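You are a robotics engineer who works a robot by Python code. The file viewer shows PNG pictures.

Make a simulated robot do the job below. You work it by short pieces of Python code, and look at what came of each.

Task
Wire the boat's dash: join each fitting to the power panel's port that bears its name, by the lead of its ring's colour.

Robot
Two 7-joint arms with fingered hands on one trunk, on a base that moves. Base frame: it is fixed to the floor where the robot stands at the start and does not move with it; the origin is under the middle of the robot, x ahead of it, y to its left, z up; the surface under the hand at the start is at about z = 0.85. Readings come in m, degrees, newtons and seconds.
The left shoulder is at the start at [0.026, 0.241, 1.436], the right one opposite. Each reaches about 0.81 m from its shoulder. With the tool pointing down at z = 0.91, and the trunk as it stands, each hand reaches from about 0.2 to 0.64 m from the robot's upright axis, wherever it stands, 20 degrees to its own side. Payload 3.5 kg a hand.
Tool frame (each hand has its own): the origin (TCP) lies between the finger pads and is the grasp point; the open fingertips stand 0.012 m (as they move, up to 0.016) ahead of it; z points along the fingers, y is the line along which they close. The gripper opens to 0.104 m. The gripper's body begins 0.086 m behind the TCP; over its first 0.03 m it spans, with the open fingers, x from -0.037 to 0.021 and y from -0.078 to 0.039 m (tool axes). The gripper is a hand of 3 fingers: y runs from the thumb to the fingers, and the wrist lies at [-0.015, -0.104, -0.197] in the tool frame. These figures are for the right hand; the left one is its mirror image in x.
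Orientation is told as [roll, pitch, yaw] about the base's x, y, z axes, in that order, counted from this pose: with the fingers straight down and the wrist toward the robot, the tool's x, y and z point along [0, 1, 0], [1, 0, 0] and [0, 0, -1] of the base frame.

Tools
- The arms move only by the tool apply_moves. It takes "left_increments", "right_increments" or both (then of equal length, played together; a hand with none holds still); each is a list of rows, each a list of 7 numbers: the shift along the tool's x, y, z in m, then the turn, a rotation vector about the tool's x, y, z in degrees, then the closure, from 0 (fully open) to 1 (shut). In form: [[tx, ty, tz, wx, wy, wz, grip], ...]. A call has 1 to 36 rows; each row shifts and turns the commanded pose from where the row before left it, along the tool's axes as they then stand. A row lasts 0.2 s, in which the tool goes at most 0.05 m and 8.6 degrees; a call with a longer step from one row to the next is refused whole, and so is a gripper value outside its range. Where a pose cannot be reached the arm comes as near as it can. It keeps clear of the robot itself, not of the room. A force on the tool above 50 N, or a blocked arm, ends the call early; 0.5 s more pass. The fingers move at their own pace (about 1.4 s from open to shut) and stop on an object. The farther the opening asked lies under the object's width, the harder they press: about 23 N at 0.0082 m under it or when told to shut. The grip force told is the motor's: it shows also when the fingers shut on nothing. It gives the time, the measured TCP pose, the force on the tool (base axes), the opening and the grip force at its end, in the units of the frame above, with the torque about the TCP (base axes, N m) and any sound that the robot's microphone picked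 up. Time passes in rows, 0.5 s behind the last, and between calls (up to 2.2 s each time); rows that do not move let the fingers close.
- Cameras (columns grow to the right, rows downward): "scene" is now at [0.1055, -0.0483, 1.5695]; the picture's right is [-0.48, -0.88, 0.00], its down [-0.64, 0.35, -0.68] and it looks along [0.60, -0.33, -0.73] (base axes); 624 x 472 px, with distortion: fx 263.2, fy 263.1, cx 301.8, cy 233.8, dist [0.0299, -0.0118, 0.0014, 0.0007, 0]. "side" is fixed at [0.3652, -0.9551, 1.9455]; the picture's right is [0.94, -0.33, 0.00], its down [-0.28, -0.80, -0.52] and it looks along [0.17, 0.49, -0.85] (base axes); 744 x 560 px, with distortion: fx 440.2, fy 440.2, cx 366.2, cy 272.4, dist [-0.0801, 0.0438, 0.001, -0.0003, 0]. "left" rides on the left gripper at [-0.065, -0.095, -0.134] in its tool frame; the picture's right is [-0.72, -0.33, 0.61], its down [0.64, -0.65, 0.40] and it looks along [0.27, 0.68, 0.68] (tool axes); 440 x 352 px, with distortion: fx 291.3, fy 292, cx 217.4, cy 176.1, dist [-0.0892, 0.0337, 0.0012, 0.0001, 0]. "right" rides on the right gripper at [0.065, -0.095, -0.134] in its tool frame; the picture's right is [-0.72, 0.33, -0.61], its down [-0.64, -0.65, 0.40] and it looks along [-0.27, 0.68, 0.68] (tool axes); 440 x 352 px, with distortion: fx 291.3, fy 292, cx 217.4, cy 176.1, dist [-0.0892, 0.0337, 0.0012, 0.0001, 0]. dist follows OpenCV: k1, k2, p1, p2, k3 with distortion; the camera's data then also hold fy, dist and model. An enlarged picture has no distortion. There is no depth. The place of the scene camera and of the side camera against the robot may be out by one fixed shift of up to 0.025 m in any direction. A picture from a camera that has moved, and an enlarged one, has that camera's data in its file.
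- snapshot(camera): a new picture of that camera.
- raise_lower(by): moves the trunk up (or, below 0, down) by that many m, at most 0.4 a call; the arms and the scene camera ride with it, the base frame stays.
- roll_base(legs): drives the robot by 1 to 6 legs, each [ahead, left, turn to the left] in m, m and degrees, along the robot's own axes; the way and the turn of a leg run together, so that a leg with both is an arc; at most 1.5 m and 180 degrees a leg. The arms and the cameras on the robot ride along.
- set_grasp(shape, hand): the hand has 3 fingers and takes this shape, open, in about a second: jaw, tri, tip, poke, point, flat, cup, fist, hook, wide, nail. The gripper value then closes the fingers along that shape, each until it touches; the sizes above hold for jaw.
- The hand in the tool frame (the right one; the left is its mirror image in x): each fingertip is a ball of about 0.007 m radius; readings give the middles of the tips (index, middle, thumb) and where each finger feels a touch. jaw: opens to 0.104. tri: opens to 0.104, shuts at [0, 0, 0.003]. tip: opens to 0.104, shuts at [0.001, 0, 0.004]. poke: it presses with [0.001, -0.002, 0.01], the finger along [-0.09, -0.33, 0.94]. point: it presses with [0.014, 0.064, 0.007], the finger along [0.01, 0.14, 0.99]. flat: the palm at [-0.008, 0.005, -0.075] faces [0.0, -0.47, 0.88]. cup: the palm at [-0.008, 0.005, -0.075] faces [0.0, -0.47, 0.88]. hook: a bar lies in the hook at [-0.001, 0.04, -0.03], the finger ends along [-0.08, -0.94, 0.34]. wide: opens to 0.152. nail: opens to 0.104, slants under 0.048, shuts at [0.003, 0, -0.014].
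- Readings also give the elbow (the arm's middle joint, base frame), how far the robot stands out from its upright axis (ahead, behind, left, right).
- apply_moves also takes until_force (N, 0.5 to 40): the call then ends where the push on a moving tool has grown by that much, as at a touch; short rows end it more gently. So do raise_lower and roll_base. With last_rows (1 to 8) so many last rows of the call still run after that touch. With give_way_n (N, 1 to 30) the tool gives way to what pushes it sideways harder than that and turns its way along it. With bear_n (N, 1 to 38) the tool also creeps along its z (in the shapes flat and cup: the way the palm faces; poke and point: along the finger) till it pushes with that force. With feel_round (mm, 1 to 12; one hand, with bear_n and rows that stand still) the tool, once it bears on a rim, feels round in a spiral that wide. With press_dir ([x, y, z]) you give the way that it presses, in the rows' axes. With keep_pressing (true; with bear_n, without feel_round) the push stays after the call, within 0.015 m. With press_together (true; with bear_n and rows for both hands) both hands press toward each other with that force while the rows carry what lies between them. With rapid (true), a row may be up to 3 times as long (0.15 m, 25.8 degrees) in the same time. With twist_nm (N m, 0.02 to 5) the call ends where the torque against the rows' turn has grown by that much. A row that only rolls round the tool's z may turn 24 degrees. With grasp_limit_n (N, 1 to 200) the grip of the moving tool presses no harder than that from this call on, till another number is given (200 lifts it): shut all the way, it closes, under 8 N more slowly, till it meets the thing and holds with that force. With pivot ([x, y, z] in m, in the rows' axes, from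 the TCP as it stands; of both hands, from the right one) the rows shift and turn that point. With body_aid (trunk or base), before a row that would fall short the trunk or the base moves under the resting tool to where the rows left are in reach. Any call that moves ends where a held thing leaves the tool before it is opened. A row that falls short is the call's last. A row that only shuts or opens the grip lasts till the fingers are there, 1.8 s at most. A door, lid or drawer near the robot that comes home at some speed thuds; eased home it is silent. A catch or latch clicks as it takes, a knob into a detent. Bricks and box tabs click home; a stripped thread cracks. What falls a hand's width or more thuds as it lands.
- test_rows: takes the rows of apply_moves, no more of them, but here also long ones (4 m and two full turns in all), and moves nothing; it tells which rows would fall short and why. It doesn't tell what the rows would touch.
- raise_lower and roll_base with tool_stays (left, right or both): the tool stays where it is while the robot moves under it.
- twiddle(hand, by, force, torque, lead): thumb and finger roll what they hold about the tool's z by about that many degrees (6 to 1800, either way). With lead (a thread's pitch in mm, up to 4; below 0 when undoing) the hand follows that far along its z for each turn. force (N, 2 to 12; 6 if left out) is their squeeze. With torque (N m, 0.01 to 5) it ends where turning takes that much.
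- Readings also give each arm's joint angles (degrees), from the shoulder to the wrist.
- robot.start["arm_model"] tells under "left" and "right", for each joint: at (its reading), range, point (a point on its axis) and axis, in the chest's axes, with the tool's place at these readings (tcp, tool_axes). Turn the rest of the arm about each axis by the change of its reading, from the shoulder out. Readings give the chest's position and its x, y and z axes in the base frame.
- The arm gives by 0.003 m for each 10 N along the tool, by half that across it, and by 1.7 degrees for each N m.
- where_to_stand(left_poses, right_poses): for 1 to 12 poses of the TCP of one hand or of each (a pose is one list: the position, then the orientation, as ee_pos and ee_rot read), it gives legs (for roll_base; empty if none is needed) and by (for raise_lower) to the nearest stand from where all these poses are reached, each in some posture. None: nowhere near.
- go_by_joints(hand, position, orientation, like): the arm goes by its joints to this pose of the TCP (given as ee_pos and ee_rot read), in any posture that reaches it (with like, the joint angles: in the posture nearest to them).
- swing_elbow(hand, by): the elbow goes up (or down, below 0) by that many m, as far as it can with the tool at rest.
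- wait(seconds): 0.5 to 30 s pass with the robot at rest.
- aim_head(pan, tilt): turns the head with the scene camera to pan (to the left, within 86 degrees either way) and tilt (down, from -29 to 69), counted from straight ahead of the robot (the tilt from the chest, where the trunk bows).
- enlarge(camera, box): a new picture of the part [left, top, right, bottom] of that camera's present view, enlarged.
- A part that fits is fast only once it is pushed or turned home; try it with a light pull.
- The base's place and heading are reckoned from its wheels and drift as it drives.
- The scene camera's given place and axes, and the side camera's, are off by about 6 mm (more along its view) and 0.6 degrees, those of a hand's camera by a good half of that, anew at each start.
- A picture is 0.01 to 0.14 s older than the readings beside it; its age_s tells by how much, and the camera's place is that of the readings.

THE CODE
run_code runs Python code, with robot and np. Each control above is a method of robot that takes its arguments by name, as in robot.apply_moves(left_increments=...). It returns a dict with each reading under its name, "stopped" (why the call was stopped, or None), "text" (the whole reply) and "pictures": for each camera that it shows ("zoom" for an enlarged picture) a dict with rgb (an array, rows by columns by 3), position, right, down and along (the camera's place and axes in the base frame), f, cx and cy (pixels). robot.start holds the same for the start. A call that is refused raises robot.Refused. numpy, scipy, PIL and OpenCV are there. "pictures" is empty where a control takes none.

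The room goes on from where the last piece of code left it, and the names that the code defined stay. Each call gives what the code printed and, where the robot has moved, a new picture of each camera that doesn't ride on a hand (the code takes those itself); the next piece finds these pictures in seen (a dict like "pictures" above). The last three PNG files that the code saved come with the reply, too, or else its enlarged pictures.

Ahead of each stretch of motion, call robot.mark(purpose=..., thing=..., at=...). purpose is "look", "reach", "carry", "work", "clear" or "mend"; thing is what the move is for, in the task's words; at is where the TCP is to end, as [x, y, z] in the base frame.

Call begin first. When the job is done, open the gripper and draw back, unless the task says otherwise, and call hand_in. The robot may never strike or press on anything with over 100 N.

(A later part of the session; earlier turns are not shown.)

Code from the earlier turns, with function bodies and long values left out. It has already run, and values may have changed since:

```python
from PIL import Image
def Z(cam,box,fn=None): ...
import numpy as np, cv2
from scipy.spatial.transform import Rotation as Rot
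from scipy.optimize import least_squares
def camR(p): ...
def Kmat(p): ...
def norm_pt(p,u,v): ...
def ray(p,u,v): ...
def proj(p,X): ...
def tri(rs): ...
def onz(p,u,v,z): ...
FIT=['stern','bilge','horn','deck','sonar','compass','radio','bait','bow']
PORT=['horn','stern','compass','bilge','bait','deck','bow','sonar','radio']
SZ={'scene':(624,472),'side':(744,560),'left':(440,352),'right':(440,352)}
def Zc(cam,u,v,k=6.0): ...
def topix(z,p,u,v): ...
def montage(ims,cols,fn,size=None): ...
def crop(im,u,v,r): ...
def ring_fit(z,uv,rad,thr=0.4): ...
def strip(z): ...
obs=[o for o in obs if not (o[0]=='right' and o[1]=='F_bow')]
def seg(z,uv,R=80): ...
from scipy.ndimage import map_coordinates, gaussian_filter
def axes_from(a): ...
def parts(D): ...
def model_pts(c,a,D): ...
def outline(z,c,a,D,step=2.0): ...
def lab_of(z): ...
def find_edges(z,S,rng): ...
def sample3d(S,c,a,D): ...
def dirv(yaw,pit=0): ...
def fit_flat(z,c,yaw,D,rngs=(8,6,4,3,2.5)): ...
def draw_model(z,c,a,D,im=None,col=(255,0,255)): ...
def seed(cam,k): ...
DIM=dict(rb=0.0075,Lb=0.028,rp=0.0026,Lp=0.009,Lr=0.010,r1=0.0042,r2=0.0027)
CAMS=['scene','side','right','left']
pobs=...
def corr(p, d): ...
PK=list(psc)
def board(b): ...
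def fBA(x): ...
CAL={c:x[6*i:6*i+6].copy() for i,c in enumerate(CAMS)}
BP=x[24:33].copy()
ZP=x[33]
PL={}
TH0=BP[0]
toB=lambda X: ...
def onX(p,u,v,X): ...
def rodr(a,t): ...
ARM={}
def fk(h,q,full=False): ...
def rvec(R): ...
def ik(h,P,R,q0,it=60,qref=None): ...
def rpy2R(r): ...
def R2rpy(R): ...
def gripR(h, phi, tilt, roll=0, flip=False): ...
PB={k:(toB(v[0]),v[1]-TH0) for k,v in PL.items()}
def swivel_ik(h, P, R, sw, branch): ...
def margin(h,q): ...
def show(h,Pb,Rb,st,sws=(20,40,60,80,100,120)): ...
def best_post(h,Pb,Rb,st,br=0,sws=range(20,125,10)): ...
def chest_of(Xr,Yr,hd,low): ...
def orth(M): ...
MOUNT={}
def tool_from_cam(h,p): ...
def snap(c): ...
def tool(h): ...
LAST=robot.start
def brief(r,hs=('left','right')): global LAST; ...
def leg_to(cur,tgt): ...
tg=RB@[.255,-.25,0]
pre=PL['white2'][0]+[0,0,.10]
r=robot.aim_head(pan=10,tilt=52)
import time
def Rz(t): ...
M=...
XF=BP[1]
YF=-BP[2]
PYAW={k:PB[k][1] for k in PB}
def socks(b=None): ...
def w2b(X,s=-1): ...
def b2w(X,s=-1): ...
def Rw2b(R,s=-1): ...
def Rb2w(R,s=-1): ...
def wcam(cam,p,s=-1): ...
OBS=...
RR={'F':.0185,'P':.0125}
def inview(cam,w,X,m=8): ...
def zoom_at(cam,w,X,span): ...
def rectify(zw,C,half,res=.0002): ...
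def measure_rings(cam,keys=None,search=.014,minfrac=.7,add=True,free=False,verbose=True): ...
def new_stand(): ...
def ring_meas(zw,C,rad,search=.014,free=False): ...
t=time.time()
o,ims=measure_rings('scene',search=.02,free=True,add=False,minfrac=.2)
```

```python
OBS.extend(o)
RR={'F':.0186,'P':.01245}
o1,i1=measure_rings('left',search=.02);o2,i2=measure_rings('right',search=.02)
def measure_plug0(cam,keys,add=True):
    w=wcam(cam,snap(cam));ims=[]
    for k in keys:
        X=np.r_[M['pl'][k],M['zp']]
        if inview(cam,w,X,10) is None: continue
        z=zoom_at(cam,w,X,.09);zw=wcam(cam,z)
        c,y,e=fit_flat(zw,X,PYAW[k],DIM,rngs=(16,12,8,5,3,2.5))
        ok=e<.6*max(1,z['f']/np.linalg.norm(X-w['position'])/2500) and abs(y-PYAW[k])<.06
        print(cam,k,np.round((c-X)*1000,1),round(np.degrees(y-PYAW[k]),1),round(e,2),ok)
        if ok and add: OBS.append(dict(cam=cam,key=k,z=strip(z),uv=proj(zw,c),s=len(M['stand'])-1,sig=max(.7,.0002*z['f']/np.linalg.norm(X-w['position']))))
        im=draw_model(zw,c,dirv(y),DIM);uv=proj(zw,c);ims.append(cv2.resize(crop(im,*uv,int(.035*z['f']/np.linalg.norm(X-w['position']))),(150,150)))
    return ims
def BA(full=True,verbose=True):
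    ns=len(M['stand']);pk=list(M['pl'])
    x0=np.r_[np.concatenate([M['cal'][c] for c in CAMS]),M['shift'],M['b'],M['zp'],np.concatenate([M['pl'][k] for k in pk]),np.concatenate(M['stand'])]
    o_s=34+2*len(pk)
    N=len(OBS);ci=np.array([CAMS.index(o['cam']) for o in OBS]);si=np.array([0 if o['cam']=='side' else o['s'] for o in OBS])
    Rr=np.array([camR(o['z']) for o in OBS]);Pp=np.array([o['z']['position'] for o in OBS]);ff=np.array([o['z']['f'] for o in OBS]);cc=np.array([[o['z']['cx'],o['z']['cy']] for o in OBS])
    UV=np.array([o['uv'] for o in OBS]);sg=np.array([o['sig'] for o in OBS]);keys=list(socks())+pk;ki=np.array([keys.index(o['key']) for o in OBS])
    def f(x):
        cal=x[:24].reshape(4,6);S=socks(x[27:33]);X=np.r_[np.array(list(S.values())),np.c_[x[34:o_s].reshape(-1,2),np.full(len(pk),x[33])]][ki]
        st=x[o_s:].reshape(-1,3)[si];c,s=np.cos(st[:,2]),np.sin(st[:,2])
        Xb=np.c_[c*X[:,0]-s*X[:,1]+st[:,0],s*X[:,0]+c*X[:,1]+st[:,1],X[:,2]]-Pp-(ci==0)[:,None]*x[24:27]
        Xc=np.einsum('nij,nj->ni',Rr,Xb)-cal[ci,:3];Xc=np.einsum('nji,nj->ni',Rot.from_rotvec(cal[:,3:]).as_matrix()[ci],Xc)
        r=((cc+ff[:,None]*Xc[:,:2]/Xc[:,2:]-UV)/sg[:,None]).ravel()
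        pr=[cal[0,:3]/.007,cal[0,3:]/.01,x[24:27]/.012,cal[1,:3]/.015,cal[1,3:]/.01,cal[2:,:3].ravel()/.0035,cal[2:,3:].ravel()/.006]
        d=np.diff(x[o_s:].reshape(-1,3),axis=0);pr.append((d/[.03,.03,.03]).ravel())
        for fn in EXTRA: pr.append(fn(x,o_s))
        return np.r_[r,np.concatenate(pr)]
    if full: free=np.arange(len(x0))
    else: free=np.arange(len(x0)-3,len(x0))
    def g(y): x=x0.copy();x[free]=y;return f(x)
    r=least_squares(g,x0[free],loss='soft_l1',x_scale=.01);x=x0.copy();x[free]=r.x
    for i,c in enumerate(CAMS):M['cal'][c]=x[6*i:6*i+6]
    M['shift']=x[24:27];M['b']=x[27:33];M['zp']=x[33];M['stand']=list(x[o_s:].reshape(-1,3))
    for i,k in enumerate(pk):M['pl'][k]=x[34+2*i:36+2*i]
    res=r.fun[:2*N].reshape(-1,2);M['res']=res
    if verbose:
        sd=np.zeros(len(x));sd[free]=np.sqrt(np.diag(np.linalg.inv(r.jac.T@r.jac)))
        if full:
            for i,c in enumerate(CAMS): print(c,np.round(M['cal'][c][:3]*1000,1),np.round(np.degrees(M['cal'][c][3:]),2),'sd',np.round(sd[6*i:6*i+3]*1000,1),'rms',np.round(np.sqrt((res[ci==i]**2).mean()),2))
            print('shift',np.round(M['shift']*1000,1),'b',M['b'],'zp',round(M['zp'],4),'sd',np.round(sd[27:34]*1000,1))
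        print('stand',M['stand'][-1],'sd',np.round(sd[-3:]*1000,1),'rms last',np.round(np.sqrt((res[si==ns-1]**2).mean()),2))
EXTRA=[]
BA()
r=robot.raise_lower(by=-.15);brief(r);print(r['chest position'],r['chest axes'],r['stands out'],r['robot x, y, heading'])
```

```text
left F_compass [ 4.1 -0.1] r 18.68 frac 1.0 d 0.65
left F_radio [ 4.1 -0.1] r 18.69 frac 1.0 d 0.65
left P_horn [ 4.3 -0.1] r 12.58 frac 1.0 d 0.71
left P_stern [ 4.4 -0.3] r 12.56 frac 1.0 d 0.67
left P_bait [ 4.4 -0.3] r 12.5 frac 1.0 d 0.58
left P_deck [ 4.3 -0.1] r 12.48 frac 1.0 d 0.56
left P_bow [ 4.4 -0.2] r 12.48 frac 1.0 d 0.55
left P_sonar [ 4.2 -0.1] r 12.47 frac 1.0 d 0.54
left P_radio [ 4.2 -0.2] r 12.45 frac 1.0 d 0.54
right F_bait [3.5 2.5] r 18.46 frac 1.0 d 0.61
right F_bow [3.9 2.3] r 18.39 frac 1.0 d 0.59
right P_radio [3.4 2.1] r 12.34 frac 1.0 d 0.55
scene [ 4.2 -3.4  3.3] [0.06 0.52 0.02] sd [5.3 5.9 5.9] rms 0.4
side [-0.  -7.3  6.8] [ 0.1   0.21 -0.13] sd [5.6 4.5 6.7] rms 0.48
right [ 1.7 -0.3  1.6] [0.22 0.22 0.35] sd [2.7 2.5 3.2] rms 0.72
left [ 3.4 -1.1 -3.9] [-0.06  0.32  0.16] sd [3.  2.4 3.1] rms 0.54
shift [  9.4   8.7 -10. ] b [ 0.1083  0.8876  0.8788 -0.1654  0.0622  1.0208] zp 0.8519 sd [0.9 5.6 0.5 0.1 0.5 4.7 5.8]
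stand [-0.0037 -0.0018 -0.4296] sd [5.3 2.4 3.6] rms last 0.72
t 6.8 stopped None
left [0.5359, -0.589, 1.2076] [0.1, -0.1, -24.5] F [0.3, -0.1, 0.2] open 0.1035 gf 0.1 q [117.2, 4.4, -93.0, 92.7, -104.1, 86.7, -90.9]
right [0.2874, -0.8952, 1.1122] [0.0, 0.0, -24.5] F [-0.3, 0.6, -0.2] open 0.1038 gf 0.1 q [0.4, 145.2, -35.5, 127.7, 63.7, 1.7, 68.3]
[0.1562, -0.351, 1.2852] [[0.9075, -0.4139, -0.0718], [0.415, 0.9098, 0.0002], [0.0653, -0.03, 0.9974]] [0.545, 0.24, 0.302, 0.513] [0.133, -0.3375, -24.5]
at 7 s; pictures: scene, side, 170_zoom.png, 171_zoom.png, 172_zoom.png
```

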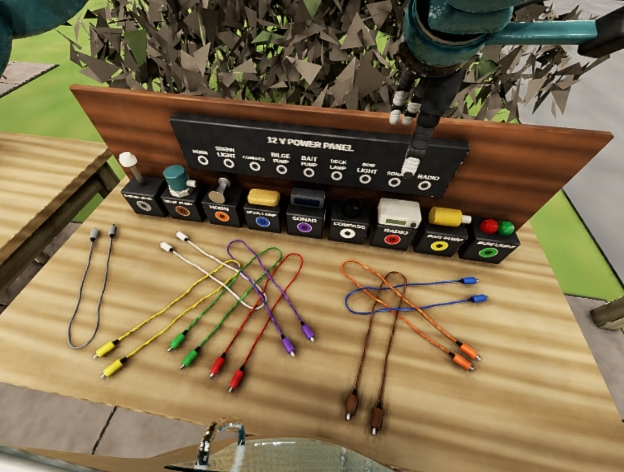

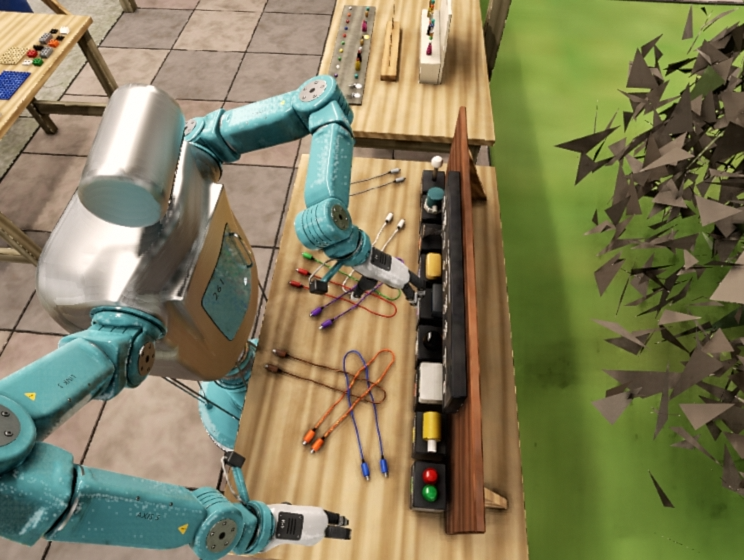

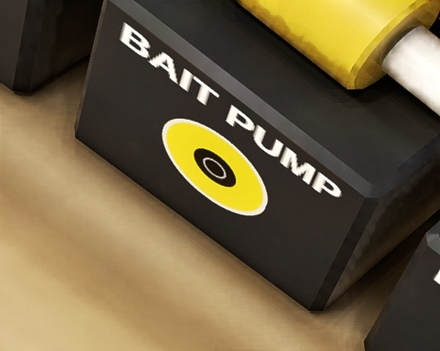

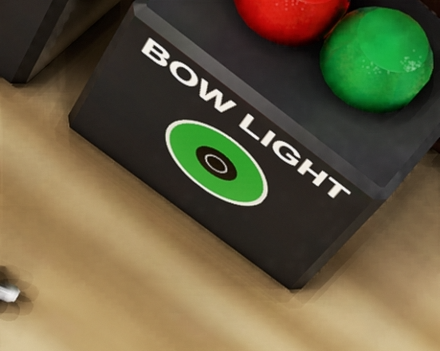

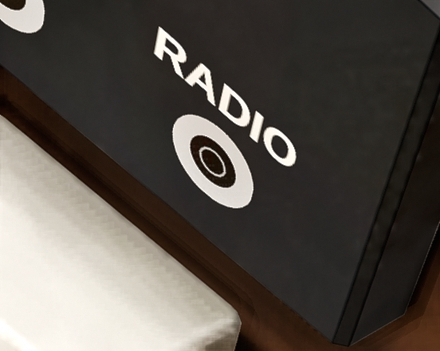

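```python
RR={'F':.0183,'P':.01225}
o,i0=measure_rings('scene');o1,i1=measure_rings('left');o2,i2=measure_rings('right')
BA()
ims=measure_plug0('scene',PK)+measure_plug0('left',PK)+measure_plug0('right',PK)
BA();montage(ims,9,'a.png')
```

```text
scene F_stern [-0.2  0.4] r 18.16 frac 1.0 d 0.83
scene F_bilge [0.  0.3] r 18.14 frac 1.0 d 0.77
scene F_horn [0.1 0.3] r 18.18 frac 1.0 d 0.72
scene F_deck [0.2 0.4] r 18.15 frac 1.0 d 0.68
scene F_sonar [0.2 0.2] r 18.17 frac 1.0 d 0.66
scene F_compass [0.2 0.1] r 18.23 frac 1.0 d 0.66
scene F_radio [0.3 0.2] r 18.15 frac 1.0 d 0.68
scene F_bait [0.1 0.1] r 18.2 frac 1.0 d 0.71
scene F_bow [-0.1  0. ] r 18.18 frac 1.0 d 0.76
scene P_horn [-0.   0.4] r 12.16 frac 1.0 d 0.68
scene P_stern [0.  0.4] r 12.15 frac 1.0 d 0.65
scene P_compass [0.1 0.4] r 12.15 frac 1.0 d 0.63
scene P_bilge [0.2 0.3] r 12.15 frac 1.0 d 0.61
scene P_bait [0.2 0.4] r 12.14 frac 1.0 d 0.6
scene P_deck [0.2 0.4] r 12.13 frac 1.0 d 0.6
scene P_bow [0.2 0.4] r 12.15 frac 1.0 d 0.61
scene P_sonar [0.1 0.3] r 12.15 frac 1.0 d 0.61
scene P_radio [0.  0.3] r 12.16 frac 1.0 d 0.63
left F_deck [ 1.4 -3.3] r 18.52 frac 0.77 d 0.59
left F_compass [ 0.7 -3.3] r 18.42 frac 0.99 d 0.5
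left F_radio [ 0.1 -3.6] r 18.41 frac 1.0 d 0.49
left F_bait [-0.6 -3.7] r 18.46 frac 1.0 d 0.51
left P_horn [ 0.7 -1.7] r 12.34 frac 1.0 d 0.61
left P_stern [ 0.7 -1.7] r 12.33 frac 1.0 d 0.57
left P_compass [ 0.6 -1.9] r 12.3 frac 1.0 d 0.52
left P_deck [ 0.3 -1.9] r 12.26 frac 1.0 d 0.43
left P_bow [ 0.2 -1.9] r 12.24 frac 1.0 d 0.41
left P_sonar [ 0.1 -2. ] r 12.26 frac 1.0 d 0.4
left P_radio [-0.1 -1.9] r 12.25 frac 1.0 d 0.4
right F_bait [ 1.1 -0.6] r 18.19 frac 1.0 d 0.48
right F_bow [ 0.7 -0.7] r 18.18 frac 1.0 d 0.46
scene [ 3.9 -3.1  3.6] [ 0.13  0.37 -0.16] sd [4.6 5.3 5.8] rms 0.54
side [ 4.6 -7.4  8.4] [ 0.11  0.03 -0.31] sd [3.7 3.8 3.5] rms 0.45
right [ 2.1 -0.6  3.9] [0.34 0.03 0.2 ] sd [2.6 2.2 2.6] rms 1.57
left [ 1.5 -2.6 -2. ] [-0.38  0.42  0.08] sd [2.5 2.2 2.6] rms 1.12
shift [  8.4   8.6 -11.8] b [ 0.1084  0.8857  0.8799 -0.1653  0.0623  1.0184] zp 0.8499 sd [0.1 3.2 0.2 0.1 0.1 3.1 3.2]
stand [-0.0051 -0.0022 -0.4262] sd [2.4 2.3 2.4] rms last 1.31
scene grey1 [-0.2  0.3  0. ] -0.1 0.19 True
scene grey2 [0.1 0.3 0. ] -0.1 0.32 True
scene white1 [-0.1  0.1  0. ] 0.2 0.28 True
scene white2 [0.1 0.4 0. ] 0.3 0.31 True
scene yellow1 [-0.3 -0.2  0. ] -0.2 0.3 True
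scene yellow2 [-0.3 -0.1  0. ] -0.1 0.18 True
scene green1 [-0.1  0.   0. ] 0.1 0.34 True
scene green2 [0.1 0.2 0. ] 0.2 0.31 True
scene red1 [ 0.1 -0.   0. ] 0.2 0.23 True
scene red2 [ 0.1 -0.   0. ] -0.1 0.09 True
scene purple1 [-0.1  0.2  0. ] -0.1 0.3 True
scene purple2 [-0.  0.  0.] -0.2 0.24 True
scene brown1 [-0.  -0.1  0. ] -0.0 0.27 True
scene brown2 [ 0.  -0.1  0. ] -0.2 0.4 True
scene orange1 [-0.1 -0.1  0. ] 0.1 0.22 True
scene orange2 [-0.2 -0.3  0. ] -0.1 0.22 True
scene blue1 [-0.1 -0.2  0. ] 0.4 0.41 True
scene blue2 [ 0.3 -0.2  0. ] 0.2 0.46 True
right blue1 [-0.4  0.7  0. ] -0.1 0.32 True
right blue2 [-0.   0.8  0. ] 0.2 0.38 True
scene [ 3.6 -3.3  3.9] [ 0.1   0.39 -0.13] sd [4.5 5.2 5.8] rms 0.5
side [ 2.8 -7.4  9.7] [ 0.13  0.09 -0.29] sd [3.2 3.4 3.3] rms 0.48
right [ 2.1 -0.6  3.9] [0.34 0.02 0.23] sd [2.6 2.2 2.4] rms 1.52
left [ 1.3 -2.6 -1.9] [-0.37  0.44  0.09] sd [2.5 2.1 2.5] rms 1.19
shift [  8.5   8.4 -11.5] b [ 0.1083  0.886   0.8798 -0.1653  0.0623  1.0186] zp 0.8508 sd [0.1 3.1 0.2 0.1 0.1 3.1 3.1]
stand [-0.0049 -0.002  -0.4266] sd [2.2 2.2 2.4] rms last 1.16
at 7 s; pictures: a.png
```

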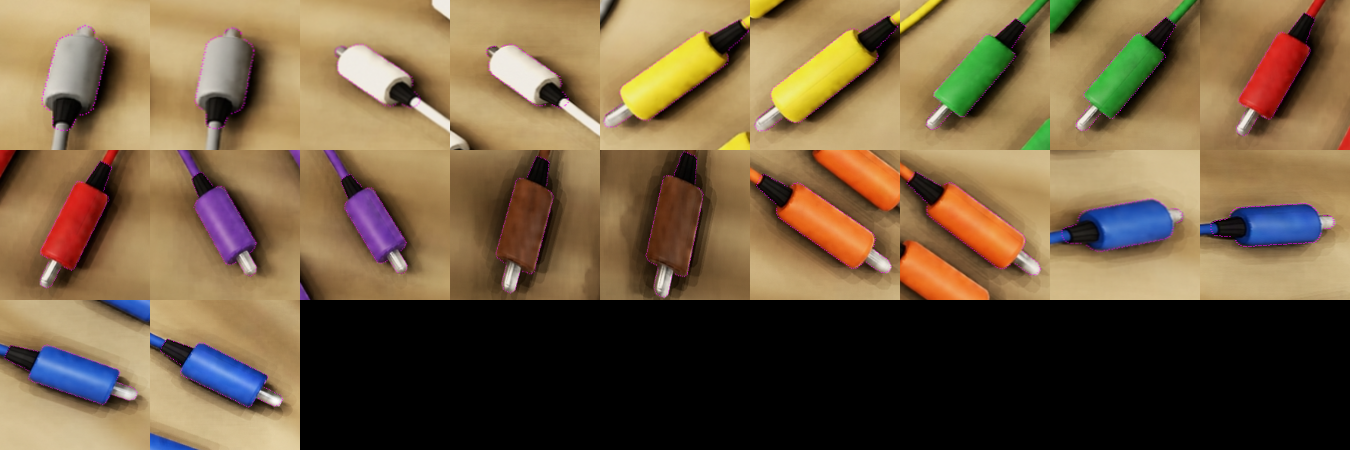

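```python
def BA(full=True,verbose=True):
    ns=len(M['stand']);pk=list(M['pl'])
    x0=np.r_[np.concatenate([M['cal'][c] for c in CAMS]),M['shift'],M['b'],M['zp'],np.concatenate([M['pl'][k] for k in pk]),np.concatenate(M['stand'])]
    o_s=34+2*len(pk)
    N=len(OBS);ci=np.array([CAMS.index(o['cam']) for o in OBS]);si=np.array([0 if o['cam']=='side' else o['s'] for o in OBS])
    Rr=np.array([camR(o['z']) for o in OBS]);Pp=np.array([o['z']['position'] for o in OBS]);ff=np.array([o['z']['f'] for o in OBS]);cc=np.array([[o['z']['cx'],o['z']['cy']] for o in OBS])
    UV=np.array([o['uv'] for o in OBS]);sg=np.array([o['sig'] for o in OBS]);keys=list(socks())+pk;ki=np.array([keys.index(o['key']) for o in OBS])
    def xc(x):
        cal=x[:24].reshape(4,6);S=socks(x[27:33]);X=np.r_[np.array(list(S.values())),np.c_[x[34:o_s].reshape(-1,2),np.full(len(pk),x[33])]][ki]
        st=x[o_s:].reshape(-1,3)[si];c,s=np.cos(st[:,2]),np.sin(st[:,2])
        Xb=np.c_[c*X[:,0]-s*X[:,1]+st[:,0],s*X[:,0]+c*X[:,1]+st[:,1],X[:,2]]-Pp-(ci==0)[:,None]*x[24:27]
        Xc=np.einsum('nij,nj->ni',Rr,Xb)-cal[ci,:3];return np.einsum('nji,nj->ni',Rot.from_rotvec(cal[:,3:]).as_matrix()[ci],Xc)
    pix=lambda Xc:((cc+ff[:,None]*Xc[:,:2]/Xc[:,2:]-UV)/sg[:,None])
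    X0=xc(x0);J=[]
    for a in np.eye(3): J.append(pix(X0+a*NOISE[0])-pix(X0))
    for a in np.eye(3): J.append(pix(X0+np.cross(a*NOISE[1],X0))-pix(X0))
    J=np.stack(J,-1);views={}
    for n,o in enumerate(OBS): views.setdefault((o['cam'],o['s'],tuple(np.round(o['z']['position'],4))),[]).append(n)
    import scipy.sparse as sp
    Wm=sp.lil_matrix((2*N,2*N))
    for v,idx in views.items():
        j=J[idx].reshape(-1,6)*(0 if v[0]=='side' else 1);w,V=np.linalg.eigh(np.eye(len(j))+j@j.T);ii=np.array([[2*n,2*n+1] for n in idx]).ravel()
        Wm[np.ix_(ii,ii)]=(V/np.sqrt(w))@V.T
    Wm=Wm.tocsr()
    def f(x):
        cal=x[:24].reshape(4,6)
        r=Wm@pix(xc(x)).ravel()
        pr=[cal[0,:3]/.007,cal[0,3:]/.01,x[24:27]/.012,cal[1,:3]/.015,cal[1,3:]/.01,cal[2:,:3].ravel()/.0035,cal[2:,3:].ravel()/.006]
        d=np.diff(x[o_s:].reshape(-1,3),axis=0);pr.append((d/[.03,.03,.03]).ravel())
        for fn in EXTRA: pr.append(fn(x,o_s))
        return np.r_[r,np.concatenate(pr)]
    if full: free=np.arange(len(x0))
    else: free=np.arange(len(x0)-3,len(x0))
    def g(y): x=x0.copy();x[free]=y;return f(x)
    r=least_squares(g,x0[free],loss='huber',f_scale=2.5,x_scale=.01);x=x0.copy();x[free]=r.x
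    for i,c in enumerate(CAMS):M['cal'][c]=x[6*i:6*i+6]
    M['shift']=x[24:27];M['b']=x[27:33];M['zp']=x[33];M['stand']=list(x[o_s:].reshape(-1,3))
    for i,k in enumerate(pk):M['pl'][k]=x[34+2*i:36+2*i]
    res=r.fun[:2*N].reshape(-1,2);M['res']=res;M['raw']=pix(xc(x))*(sg*xc(x)[:,2]/ff*1000)[:,None];M['views']=views
    if verbose:
        sd=np.zeros(len(x));sd[free]=np.sqrt(np.diag(np.linalg.inv(r.jac.T@r.jac)))
        if full:
            for i,c in enumerate(CAMS): print(c,np.round(M['cal'][c][:3]*1000,1),np.round(np.degrees(M['cal'][c][3:]),2),'sd',np.round(sd[6*i:6*i+3]*1000,1),'rms',np.round(np.sqrt((res[ci==i]**2).mean()),2))
            print('shift',np.round(M['shift']*1000,1),'b',M['b'],'zp',round(M['zp'],4),'sd',np.round(sd[27:34]*1000,1))
        print('stand',M['stand'][-1],'sd',np.round(sd[-3:]*1000,1),'rms last',np.round(np.sqrt((res[si==ns-1]**2).mean()),2))
def viewres(n=6):
    for v,idx in list(M['views'].items())[-n:]: print(v[0],v[1],len(idx),'mean mm',np.round(M['raw'][idx].mean(0),2),'sd',np.round(M['raw'][idx].std(0),2))
NOISE=(.0005,.001)
BA();viewres(12)
def chest(r=None):
    r=r or LAST;return np.array(r['chest position']),orth(np.array(r['chest axes']).T)
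def fkb(h,q,r=None):
    c,Rc=chest(r);P,R=fk(h,q);return c+Rc@P,Rc@R
for h in ARM:
    P,R=tool(h);Pf,Rf=fkb(h,np.radians(LAST[h+'_joint angles']))
    print(h,'cam',P,R2rpy(R),'read',LAST[h+'_ee_pos'],LAST[h+'_ee_rot'],'fk',Pf,R2rpy(Rf))
def postures(h,Pw,Rw,sws=range(20,125,10),br=0):
    c,Rc=chest();P=Rc.T@(w2b(Pw)-c);R=Rc.T@Rw2b(Rw);out=[]
    for sw in sws:
        q=swivel_ik(h,P,R,np.radians(sw),br)
        if q is not None: out.append((round(margin(h,q)),sw,q))
    return out
TILT=20
Pw=np.r_[M['pl']['white2'],M['zp']];Rw=gripR('left',PYAW['white2'],TILT)
Ppre=Pw-Rw[:,2]*.12+[-.03,0,0]
for m,sw,q in postures('left',Ppre,Rw): print(m,sw,np.round(np.degrees(q)))
q0=np.radians(LAST['left_joint angles']);q1=postures('left',Ppre,Rw,[70])[0][2]
for t in np.linspace(0,1,11): P,R=fkb('left',q0+(q1-q0)*t);print(round(t,1),b2w(P))
```

```text
scene [ 1.  -2.9  4.8] [ 0.12  0.38 -0.09] sd [4.3 4.9 5.2] rms 0.26
side [-0.5 -9.4  9. ] [ 0.09  0.21 -0.28] sd [3.9 3.3 3.4] rms 0.39
right [ 2.  -2.3  2.4] [ 0.18 -0.03  0.25] sd [2.2 2.2 2.3] rms 0.37
left [ 3.   1.1 -4. ] [-0.07  0.16  0.02] sd [2.3 2.1 2.2] rms 0.35
shift [ 6.7  7.  -9.5] b [ 0.1083  0.8869  0.8789 -0.1655  0.0622  1.0202] zp 0.8519 sd [0.3 2.8 0.3 0.1 0.2 2.7 2.9]
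stand [-0.0049 -0.0005 -0.4273] sd [3.1 2.3 3.3] rms last 0.3
scene 0 36 mean mm [0.19 0.39] sd [0.18 0.19]
right 0 17 mean mm [ 0.71 -0.78] sd [0.08 0.12]
left 0 14 mean mm [0.42 0.22] sd [0.16 0.11]
side 0 17 mean mm [-0. -0.] sd [0.16 0.1 ]
scene 1 18 mean mm [-0.03 -0.19] sd [0.06 0.1 ]
left 1 9 mean mm [0.4  0.38] sd [0.05 0.12]
right 1 3 mean mm [-0.71  0.11] sd [0.06 0.08]
scene 1 36 mean mm [-0.03 -0.09] sd [0.15 0.11]
left 1 11 mean mm [-0.64 -0.58] sd [0.09 0.04]
right 1 4 mean mm [0.13 0.43] sd [0.07 0.09]
left cam [ 0.5354 -0.5874  1.2063] [ -0.0576  -0.1076 -24.4866] read [0.5359, -0.589, 1.2076] [0.1, -0.1, -24.5] fk [ 0.536  -0.5869  1.205 ] [  0.002   -0.0255 -24.4819]
right cam [ 0.2869 -0.8955  1.113 ] [  0.1121  -0.0465 -24.5689] read [0.2874, -0.8952, 1.1122] [0.0, 0.0, -24.5] fk [ 0.2859 -0.8945  1.1105] [ -0.0111  -0.0282 -24.5633]
25 20 [ 10.  22.  11. 119.  25. -85. -31.]
25 30 [  9.  30.   6. 119.  29. -81. -23.]
25 40 [  8.  38.   1. 119.  32. -77. -15.]
25 50 [  8.  46.  -5. 119.  34. -72.  -8.]
25 60 [ 10.  55. -12. 119.  36. -67.   0.]
25 70 [ 15.  63. -22. 119.  37. -61.   8.]
25 80 [ 25.  70. -37. 119.  38. -56.  16.]
25 90 [ 47.  75. -63. 119.  37. -51.  25.]
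25 100 [  81.   77. -102.  119.   35.  -45.   35.]
13 110 [ 109.   73. -134.  119.   31.  -40.   46.]
9 120 [-57. 114.  27. 119.  26. -36.  58.]
0.0 [ 0.7353 -0.3095  1.205 ]
0.1 [ 0.6739 -0.3653  1.1876]
0.2 [ 0.6372 -0.3991  1.2283]
0.3 [ 0.6486 -0.3961  1.2937]
0.4 [ 0.705  -0.3523  1.3437]
0.5 [ 0.7823 -0.2753  1.3499]
0.6 [ 0.8496 -0.1798  1.3052]
0.7 [ 0.8822 -0.0828  1.2218]
0.8 [0.8691 0.002  1.1224]
0.9 [0.8126 0.0669 1.0305]
1.0 [0.7246 0.1103 0.9643]
at 7 s; pictures: none, as the robot has not moved
```

```python
def handpts(h,P,R):
    s=1 if h=='left' else -1
    L=np.array([[0,.074,.011],[0,-.068,.011],[s*.028,.074,-.03],[-s*.024,.074,-.03],[s*.037,.04,-.09],[s*.037,-.078,-.1],[-s*.085,-.095,-.134],[s*.06,-.104,-.197]])
    return P+L@R.T
for Ppre in ([.66,.12,1.08],[.63,.12,1.10],[.66,.14,1.12]):
  for sw in (60,80):
    m,_,q1=postures('left',np.array(Ppre),Rw,[sw])[0];worst=9
    for t in np.linspace(0,1,21):
        P,R=fkb('left',q0+(q1-q0)*t);H=b2w(handpts('left',P,R))
        worst=min(worst,np.min(np.hypot(np.maximum(.875-H[:,0],0),np.maximum(H[:,2]-1.155,0))))
    print(Ppre,sw,m,np.round(np.degrees(q1)),'clear',round(worst,3))
```

```text
[0.66, 0.12, 1.08] 60 7 [  1.  64.  14. 137.  54. -82.   3.] clear 0.047
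[0.66, 0.12, 1.08] 80 7 [-18.  81.  24. 137.  56. -66.  15.] clear 0.053
[0.63, 0.12, 1.1] 60 1 [ -8.  65.  27. 143.  59. -84.   5.] clear 0.076
[0.63, 0.12, 1.1] 80 1 [ 131.  101. -122.  143.   61.  -67.   15.] clear 0.076
[0.66, 0.14, 1.12] 60 9 [  1.  68.  21. 135.  63. -84.   1.] clear 0.065
[0.66, 0.14, 1.12] 80 9 [ 134.   97. -121.  135.   67.  -66.   10.] clear 0.076
at 7 s; pictures: none, as the robot has not moved
```

```python
def jclear(h,q0,q1):
    worst=9
    for t in np.linspace(0,1,15):
        P,R=fkb(h,q0+(q1-q0)*t);H=b2w(handpts(h,P,R))
        worst=min(worst,np.min(np.hypot(np.maximum(.875-H[:,0],0),np.maximum(H[:,2]-1.155,0))),np.min(np.hypot(np.maximum(.825-H[:,0],0),np.maximum(H[:,2]-.99,0))))
    return worst
res=[]
for X in (.60,.63,.66,.69):
  for Y in (0,.08,.16):
    for z in (.95,1.0,1.05):
      for ph in (30,64):
        for m,sw,q1 in postures('left',np.array([X,Y,z]),gripR('left',np.radians(ph),TILT),[40,60,80]):
            if m>=15: res.append((round(jclear('left',q0,q1),3),m,X,Y,z,ph,sw,np.round(np.degrees(q1))))
res.sort(key=lambda a:-a[0])
for a in res[:14]:print(a)
print([a for a in res if a[5]==64][:5])
```

```text
(np.float64(0.06), 16, 0.6, 0.16, 1.05, 30, 80, array([ 119.,  114., -117.,  128.,   95.,  -54.,  -55.]))
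(np.float64(0.059), 20, 0.63, 0.16, 1.05, 30, 80, array([ 127.,  109., -124.,  124.,   95.,  -54.,  -53.]))
(np.float64(0.039), 15, 0.6, 0.16, 1.0, 30, 80, array([ 128.,  117., -132.,  126.,   89.,  -51.,  -59.]))
(np.float64(0.036), 16, 0.69, 0, 1.0, 30, 80, array([ 39.,  70., -48., 128.,  57., -52., -11.]))
(np.float64(0.035), 16, 0.6, 0.16, 1.05, 30, 60, array([-32.,  56.,  47., 128.,  88., -73., -55.]))
(np.float64(0.034), 16, 0.63, 0.08, 0.95, 30, 80, array([-25.,  68.,   9., 128.,  65., -45., -36.]))
(np.float64(0.033), 20, 0.69, 0, 0.95, 30, 80, array([ 31.,  67., -48., 124.,  50., -47., -12.]))
(np.float64(0.03), 20, 0.69, 0.08, 1.05, 30, 80, array([ 13.,  79., -12., 124.,  79., -53., -31.]))
(np.float64(0.029), 16, 0.69, 0, 1.0, 30, 60, array([ 18.,  55., -19., 128.,  55., -67., -23.]))
(np.float64(0.026), 16, 0.66, 0.08, 1.0, 30, 80, array([-12.,  74.,   5., 128.,  72., -49., -33.]))
(np.float64(0.025), 16, 0.66, 0.08, 1.0, 30, 40, array([ -1.,  40.,  16., 128.,  63., -83., -48.]))
(np.float64(0.023), 20, 0.63, 0.16, 1.05, 30, 40, array([ -6.,  46.,  36., 124.,  78., -90., -56.]))
(np.float64(0.023), 21, 0.66, 0.08, 0.95, 30, 80, array([-10.,  70.,  -5., 123.,  66., -44., -35.]))
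(np.float64(0.023), 25, 0.66, 0.16, 1.05, 30, 80, array([-40.,  76.,  43., 119.,  94., -54., -52.]))
[(np.float64(0.023), 18, 0.69, 0.16, 1.05, 64, 80, array([-12.,  79.,  14., 126.,  56., -59.,   6.])), (np.float64(0.022), 15, 0.66, 0.16, 1.0, 64, 80, array([-28.,  72.,  21., 129.,  47., -55.,   6.])), (np.float64(0.015), 15, 0.66, 0.16, 1.0, 64, 60, array([-15.,  56.,  19., 129.,  47., -69.,  -9.])), (np.float64(0.013), 15, 0.66, 0.16, 1.0, 64, 40, array([ -6.,  39.,  22., 129.,  43., -82., -22.])), (np.float64(0.011), 17, 0.69, 0.08, 0.95, 64, 80, array([ 19.,  69., -36., 127.,  28., -60.,  24.]))]
at 7 s; pictures: none, as the robot has not moved
```

```python
res=[]
for X in (.68,.72,.75):
  for Y in (-.1,0,.1,.17):
    for z in (1.1,1.15,1.2):
      for ph in (30,64):
        for m,sw,q1 in postures('left',np.array([X,Y,z]),gripR('left',np.radians(ph),TILT),[40,60,75]):
            if m>=15: res.append((round(float(jclear('left',q0,q1)),3),m,X,Y,z,ph,sw,np.round(np.degrees(q1))))
res.sort(key=lambda a:-a[0])
for a in res[:14]:print(a)
print()
for a in [a for a in res if a[4]<1.16][:8]:print(a)
```

```text
(0.076, 19, 0.68, 0.1, 1.15, 30, 40, array([ 26.,  55.,  12., 123.,  80., -96., -34.]))
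(0.076, 16, 0.68, 0.1, 1.2, 30, 40, array([ 39.,  60.,   6., 120.,  86., -99., -30.]))
(0.076, 24, 0.68, 0.1, 1.2, 30, 60, array([ 39.,  76.,  -4., 120.,  95., -81., -30.]))
(0.076, 24, 0.68, 0.1, 1.2, 30, 75, array([ 92.,  88., -66., 120., 102., -68., -32.]))
(0.076, 18, 0.68, 0.17, 1.15, 64, 75, array([-26.,  84.,  46., 126.,  73., -70.,   1.]))
(0.076, 17, 0.68, 0.17, 1.2, 30, 40, array([ 31.,  65.,  16., 110.,  90., -98., -43.]))
(0.076, 34, 0.68, 0.17, 1.2, 30, 60, array([ 16.,  80.,  18., 110., 101., -81., -45.]))
(0.076, 34, 0.68, 0.17, 1.2, 30, 75, array([ 80.,  93., -55., 110., 110., -69., -48.]))
(0.076, 21, 0.68, 0.17, 1.2, 64, 60, array([ 24.,  78.,  11., 123.,  75., -87.,  -2.]))
(0.076, 21, 0.68, 0.17, 1.2, 64, 75, array([ 95.,  92., -68., 123.,  81., -73.,   1.]))
(0.076, 18, 0.72, -0.1, 1.15, 30, 60, array([ 66.,  44., -44., 126.,  64., -87.,   0.]))
(0.076, 18, 0.72, -0.1, 1.15, 30, 75, array([ 82.,  51., -64., 126.,  69., -75.,   6.]))
(0.076, 21, 0.72, -0.1, 1.2, 30, 60, array([ 76.,  43., -44., 123.,  71., -91.,   2.]))
(0.076, 21, 0.72, -0.1, 1.2, 30, 75, array([ 91.,  50., -63., 123.,  77., -78.,   5.]))

(0.076, 19, 0.68, 0.1, 1.15, 30, 40, array([ 26.,  55.,  12., 123.,  80., -96., -34.]))
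(0.076, 18, 0.68, 0.17, 1.15, 64, 75, array([-26.,  84.,  46., 126.,  73., -70.,   1.]))
(0.076, 18, 0.72, -0.1, 1.15, 30, 60, array([ 66.,  44., -44., 126.,  64., -87.,   0.]))
(0.076, 18, 0.72, -0.1, 1.15, 30, 75, array([ 82.,  51., -64., 126.,  69., -75.,   6.]))
(0.075, 21, 0.68, 0.1, 1.15, 30, 60, array([ 20.,  72.,   7., 123.,  89., -78., -32.]))
(0.072, 21, 0.68, 0.1, 1.15, 30, 75, array([ 12.,  85.,   7., 123.,  95., -64., -33.]))
(0.069, 18, 0.68, 0.17, 1.15, 64, 60, array([  8.,  72.,  20., 126.,  68., -83.,  -3.]))
(0.068, 17, 0.72, -0.1, 1.1, 30, 75, array([ 73.,  52., -64., 127.,  61., -71.,   6.]))
at 7 s; pictures: none, as the robot has not moved
```

```python
from scipy.interpolate import PchipInterpolator
def toolw(h,r=None):
    P,R=tool(h)
    r=r or LAST
    Pr=np.array(r[h+'_ee_pos']);Rr=rpy2R(r[h+'_ee_rot'])
    if np.linalg.norm(Pr-P)<.004: P=(P+Pr)/2;R=orth(R+Rr)
    return b2w(P),Rb2w(R)
def pose_par(h,R,near=0):
    # phi, tilt, roll such that gripR gives R
    s=-1 if h=='right' else 1;y=R[:,1]
    phi=np.arctan2(y[1],y[0])-s*(-np.pi/2)
    def f(x): return rvec(gripR(h,x[0],x[1],x[2]).T@R)
    x=least_squares(f,[phi,TILT,0]).x
    x[0]=(x[0]-near+np.pi)%(2*np.pi)-np.pi+near;return x
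GR={'left':0.,'right':0.}
def path_rows(h,wps,start=None,vmax=.04,wmax=7.5,g0=None,nmin=2):
    # wps: [x,y,z,phi_deg,tilt,roll,grip] in world
    P,R=start or toolw(h)
    near=np.radians(80 if h=='left' else -80)
    x=pose_par(h,R,near);W=np.array([np.r_[P,np.degrees(x[0]),x[1],x[2],GR[h] if g0 is None else g0]]+[list(w) for w in wps],float)
    d=np.diff(W,axis=0);c=np.sqrt((np.linalg.norm(d[:,:3],axis=1)/vmax)**2+(np.linalg.norm(d[:,3:6],axis=1)/wmax)**2)+1e-3
    s=np.r_[0,np.cumsum(c)];F=PchipInterpolator(s,W) if len(W)>2 else (lambda t:W[0]+np.outer(np.atleast_1d(t)/s[-1],d[0]))
    ss=np.linspace(0,s[-1],400);Q=F(ss);dq=np.diff(Q,axis=0)
    L=np.r_[0,np.cumsum(np.maximum(np.linalg.norm(dq[:,:3],axis=1)/vmax,np.linalg.norm(dq[:,3:6],axis=1)/wmax)+1e-9)]
    n=max(nmin,int(np.ceil(L[-1]+ (2 if L[-1]>2 else L[-1]))))
    v=np.minimum(1,np.minimum(np.arange(1,n+1),np.arange(n,0,-1))/3.);u=np.cumsum(v)/v.sum()
    Q=F(np.interp(u*L[-1],L,ss));rows=[]
    for q in Q:
        R2=gripR(h,np.radians(q[3]),q[4],q[5]);rows.append([*(R.T@(q[:3]-P)),*np.degrees(rvec(R.T@R2)),float(np.clip(q[6],0,1))]);P=q[:3];R=R2
    return [[float(v) for v in r] for r in rows]
def test(h,rows):
    if len(rows)>36: print('too many rows',len(rows));return False
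    r=robot.test_rows(**{h+'_increments':rows});t=r['text'].split('\n')[0];print(len(rows),'rows:',t);return 'would fall short' not in t or 'no row' in t
def move(h,rows,quiet=False,**kw):
    global LAST
    r=robot.apply_moves(**{h+'_increments':rows},**kw);GR[h]=rows[-1][6];LAST=r
    if not quiet: brief(r,(h,))
    return r
def mark(p,thing,Pw): robot.mark(purpose=p,thing=thing,at=[float(round(v,4)) for v in w2b(np.array(Pw[:3],float))])
Pi=np.array([.72,-.05,1.15]);Ri=gripR('left',np.radians(35),TILT)
m,_,q1=postures('left',Pi,Ri,[65])[0];print(m,np.degrees(q1),jclear('left',q0,q1))
mark('reach','white lead',np.r_[M['pl']['white2'],M['zp']])
r=robot.go_by_joints(hand='left',position=[float(v) for v in w2b(Pi)],orientation=[float(v) for v in R2rpy(Rw2b(Ri))],like=[float(v) for v in np.degrees(q1)]);brief(r)
print(toolw('left')[0],pose_par('left',toolw('left')[1]),r['chest position'])
```

```text
17 [ 67.0946  54.428  -45.2233 127.1258  67.4218 -82.06     0.9856] 0.07151705597492383
t 11.7 stopped None
left [0.6282, -0.3442, 1.1506] [19.9, -0.2, -79.5] F [-0.2, -0.2, 0.0] open 0.1038 gf 0.0 q [67.0, 54.9, -45.3, 127.5, 67.6, -81.7, 1.1]
right [0.2863, -0.8949, 1.1108] [0.0, 0.0, -24.5] F [0.2, -0.6, 0.1] open 0.1038 gf 0.0 q [0.3, 145.3, -35.5, 127.7, 65.5, 1.8, 66.5]
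[ 0.719  -0.0503  1.1505] [ 0.6109 19.9466 -0.2133] [0.1555, -0.3515, 1.2859]
at 12 s; pictures: scene, side
```

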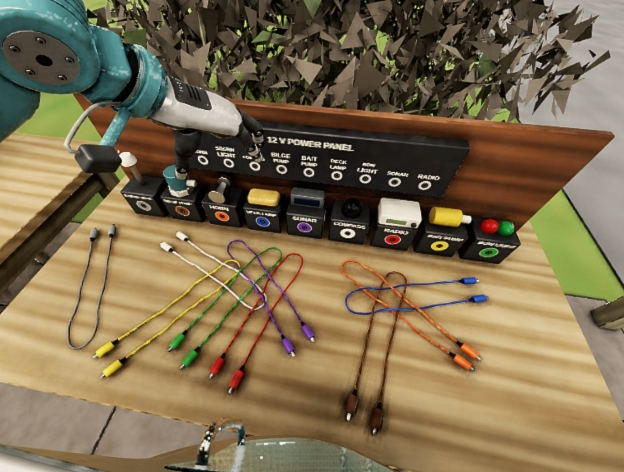

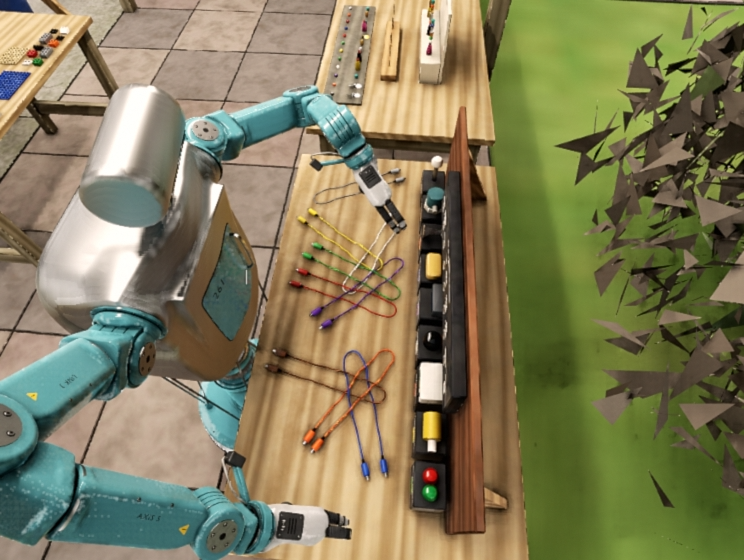

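```python
RR={'F':.01815,'P':.01215}
o1,i1=measure_rings('left');BA();viewres(2)
def grasp_pose(C,phi,up=0.,back=0.):
    a=dirv(phi);R=gripR('left',phi,TILT)
    return C-.0065*a+[0,0,.0063]-R[:,2]*up/np.cos(np.radians(TILT))-a*back
C=np.r_[M['pl']['white2'],M['zp']];ph=PYAW['white2'];phd=np.degrees(ph)
G1=grasp_pose(C,ph,.04);G2=grasp_pose(C,ph,.11)
rows=path_rows('left',[[*G2,phd,TILT,0,.6],[*G1,phd,TILT,0,.68]])
if test('left',rows):
    r=move('left',rows);print(r['left_fingertips']);print(toolw('left')[0]-G1)
    p=snap('left');Image.fromarray(p['rgb']).resize((880,704),Image.LANCZOS).save('a.png')
```

```text
left F_horn [-4.3  2.1] r 18.16 frac 1.0 d 0.45
left F_deck [-4.1  2.3] r 18.14 frac 1.0 d 0.45
left F_sonar [-3.8  2.7] r 18.15 frac 1.0 d 0.47
left F_compass [-3.4  3. ] r 18.2 frac 1.0 d 0.51
left F_radio [-3.1  3.4] r 18.18 frac 1.0 d 0.57
left P_compass [-3.8  1.9] r 12.17 frac 1.0 d 0.38
left P_bilge [-3.8  2.1] r 12.17 frac 1.0 d 0.39
left P_bait [-3.7  2.3] r 12.17 frac 1.0 d 0.41
left P_deck [-3.6  2.5] r 12.18 frac 1.0 d 0.43
left P_bow [-3.4  2.6] r 12.19 frac 1.0 d 0.46
left P_sonar [-3.3  2.7] r 12.21 frac 1.0 d 0.5
left P_radio [-3.3  2.9] r 12.21 frac 1.0 d 0.54
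scene [-0.1 -2.6  5.5] [ 0.1   0.43 -0.03] sd [4.  4.8 5.1] rms 0.26
side [-4.3 -8.  11.3] [ 0.11  0.25 -0.2 ] sd [3.3 3.  2.8] rms 0.39
right [ 1.2 -0.5  1.3] [ 0.11 -0.02  0.3 ] sd [1.6 1.7 2.2] rms 0.36
left [ 5.   2.  -5.1] [-0.05  0.23  0.11] sd [1.7 1.1 2. ] rms 0.39
shift [ 4.6  5.2 -9.6] b [ 0.108   0.8876  0.8787 -0.1655  0.062   1.0206] zp 0.8529 sd [0.2 2.6 0.2 0.1 0.1 2.5 2.7]
stand [-0.0075 -0.0003 -0.4288] sd [1.6 1.8 2.2] rms last 0.32
right 1 4 mean mm [0.2  0.35] sd [0.06 0.08]
left 1 12 mean mm [0.6  0.28] sd [0.16 0.08]
11 rows: every row is in reach
t 14.4 stopped None
left [0.7403, -0.2018, 0.8982] [20.1, 0.1, -51.0] F [0.1, -0.4, 0.4] open 0.0334 gf 0.0 q [34.2, 63.9, -51.9, 102.4, 34.7, -44.5, 14.3]
  * left joints allow a turn about the tool's z of : [180.0, -220.0]
[[-0.0058, 0.0212, 0.0026], [0.011, 0.0228, 0.0036], [-0.0011, -0.0223, 0.0021]]
[ 0.0009  0.0008 -0.0002]
at 14 s; pictures: scene, side, a.png
```

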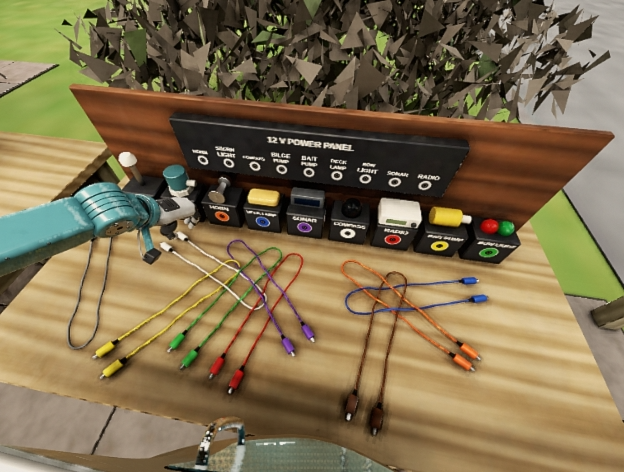

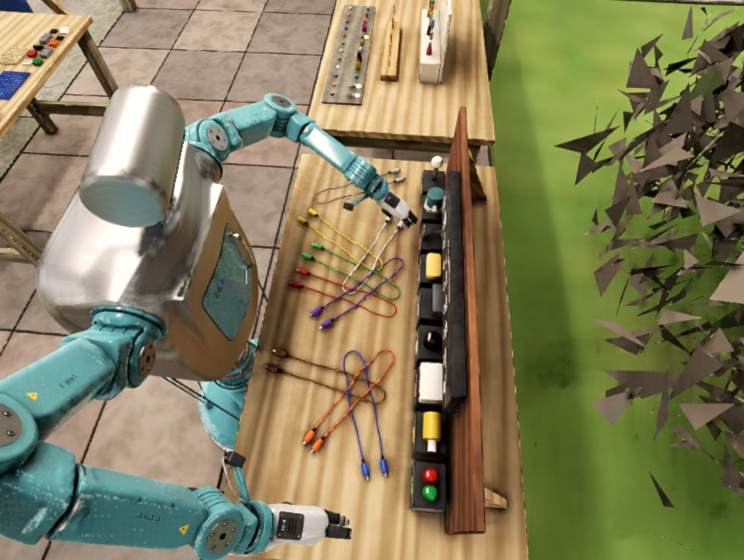

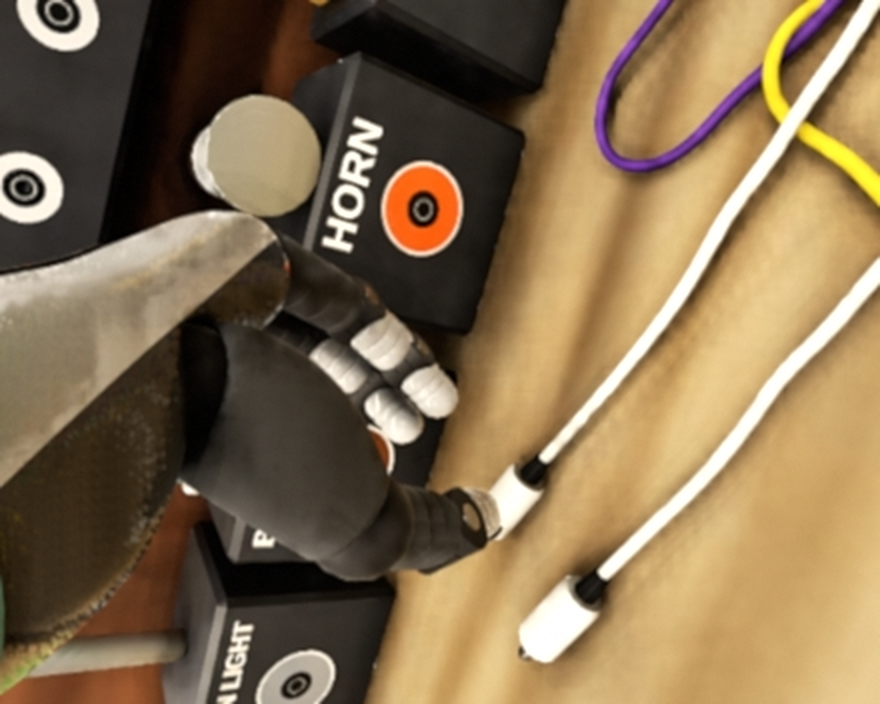

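```python
o1,i1=measure_rings('left');ims=measure_plug0('left',['white1']);BA();viewres(2)
def overlay(cam,X,span,h=None,plugs=(),pts=()):
    w=wcam(cam,snap(cam));z=zoom_at(cam,w,np.array(X),span);zw=wcam(cam,z);im=z['rgb'].copy()
    if h:
        P,R=toolw(h)
        for t in LAST[h+'_fingertips']:
            Q=P+R@np.array(t);uv=proj(zw,Q);d=(camR(zw)@(Q-zw['position']))[2]
            cv2.circle(im,(int(uv[0]*16),int(uv[1]*16)),int(16*.007*z['f']/d),(0,255,255),1,cv2.LINE_AA,4)
    for c,a in plugs: draw_model(zw,c,a,DIM,im)
    for Q in pts:
        uv=proj(zw,Q);cv2.drawMarker(im,(int(round(uv[0])),int(round(uv[1]))),(0,255,0),cv2.MARKER_CROSS,9,1)
    return im
C=np.r_[M['pl']['white2'],M['zp']]
ims=[overlay(c,C+[0,0,.025],.08,'left',[(C,dirv(ph))]) for c in ('left','scene','side')]
ims=[cv2.resize(i,(620,480),interpolation=cv2.INTER_CUBIC) for i in ims]
montage(ims,2,'a.png')
```

```text
left F_stern [2.  0.9] r 18.15 frac 0.72 d 0.3
left F_horn [2.2 0.9] r 18.11 frac 1.0 d 0.23
left P_horn [2.1 0.7] r 12.14 frac 0.75 d 0.25
left white1 [1.  2.7 0. ] 0.4 0.23 True
scene [-1.1 -3.7  5.9] [ 0.11  0.41 -0.06] sd [3.9 4.6 5. ] rms 0.26
side [-4.3 -9.4  7.9] [ 0.1   0.24 -0.23] sd [2.9 2.8 1.9] rms 0.39
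right [ 3.  -1.1 -1. ] [ 0.15 -0.03  0.28] sd [1.3 1.5 2. ] rms 0.37
left [ 3.7  1.1 -7.6] [-0.07  0.2   0.09] sd [1.6 0.9 1.7] rms 0.45
shift [ 2.3  4.8 -6.9] b [ 0.1081  0.8903  0.8787 -0.1656  0.0621  1.0234] zp 0.8555 sd [0.1 2.3 0.2 0.1 0.1 2.2 2.3]
stand [-0.0082 -0.0003 -0.4281] sd [1.2 1.5 1.5] rms last 0.37
left 1 12 mean mm [0.17 0.88] sd [0.18 0.11]
left 1 4 mean mm [ 0.91 -0.75] sd [0.03 0.1 ]
at 14 s; pictures: a.png
```

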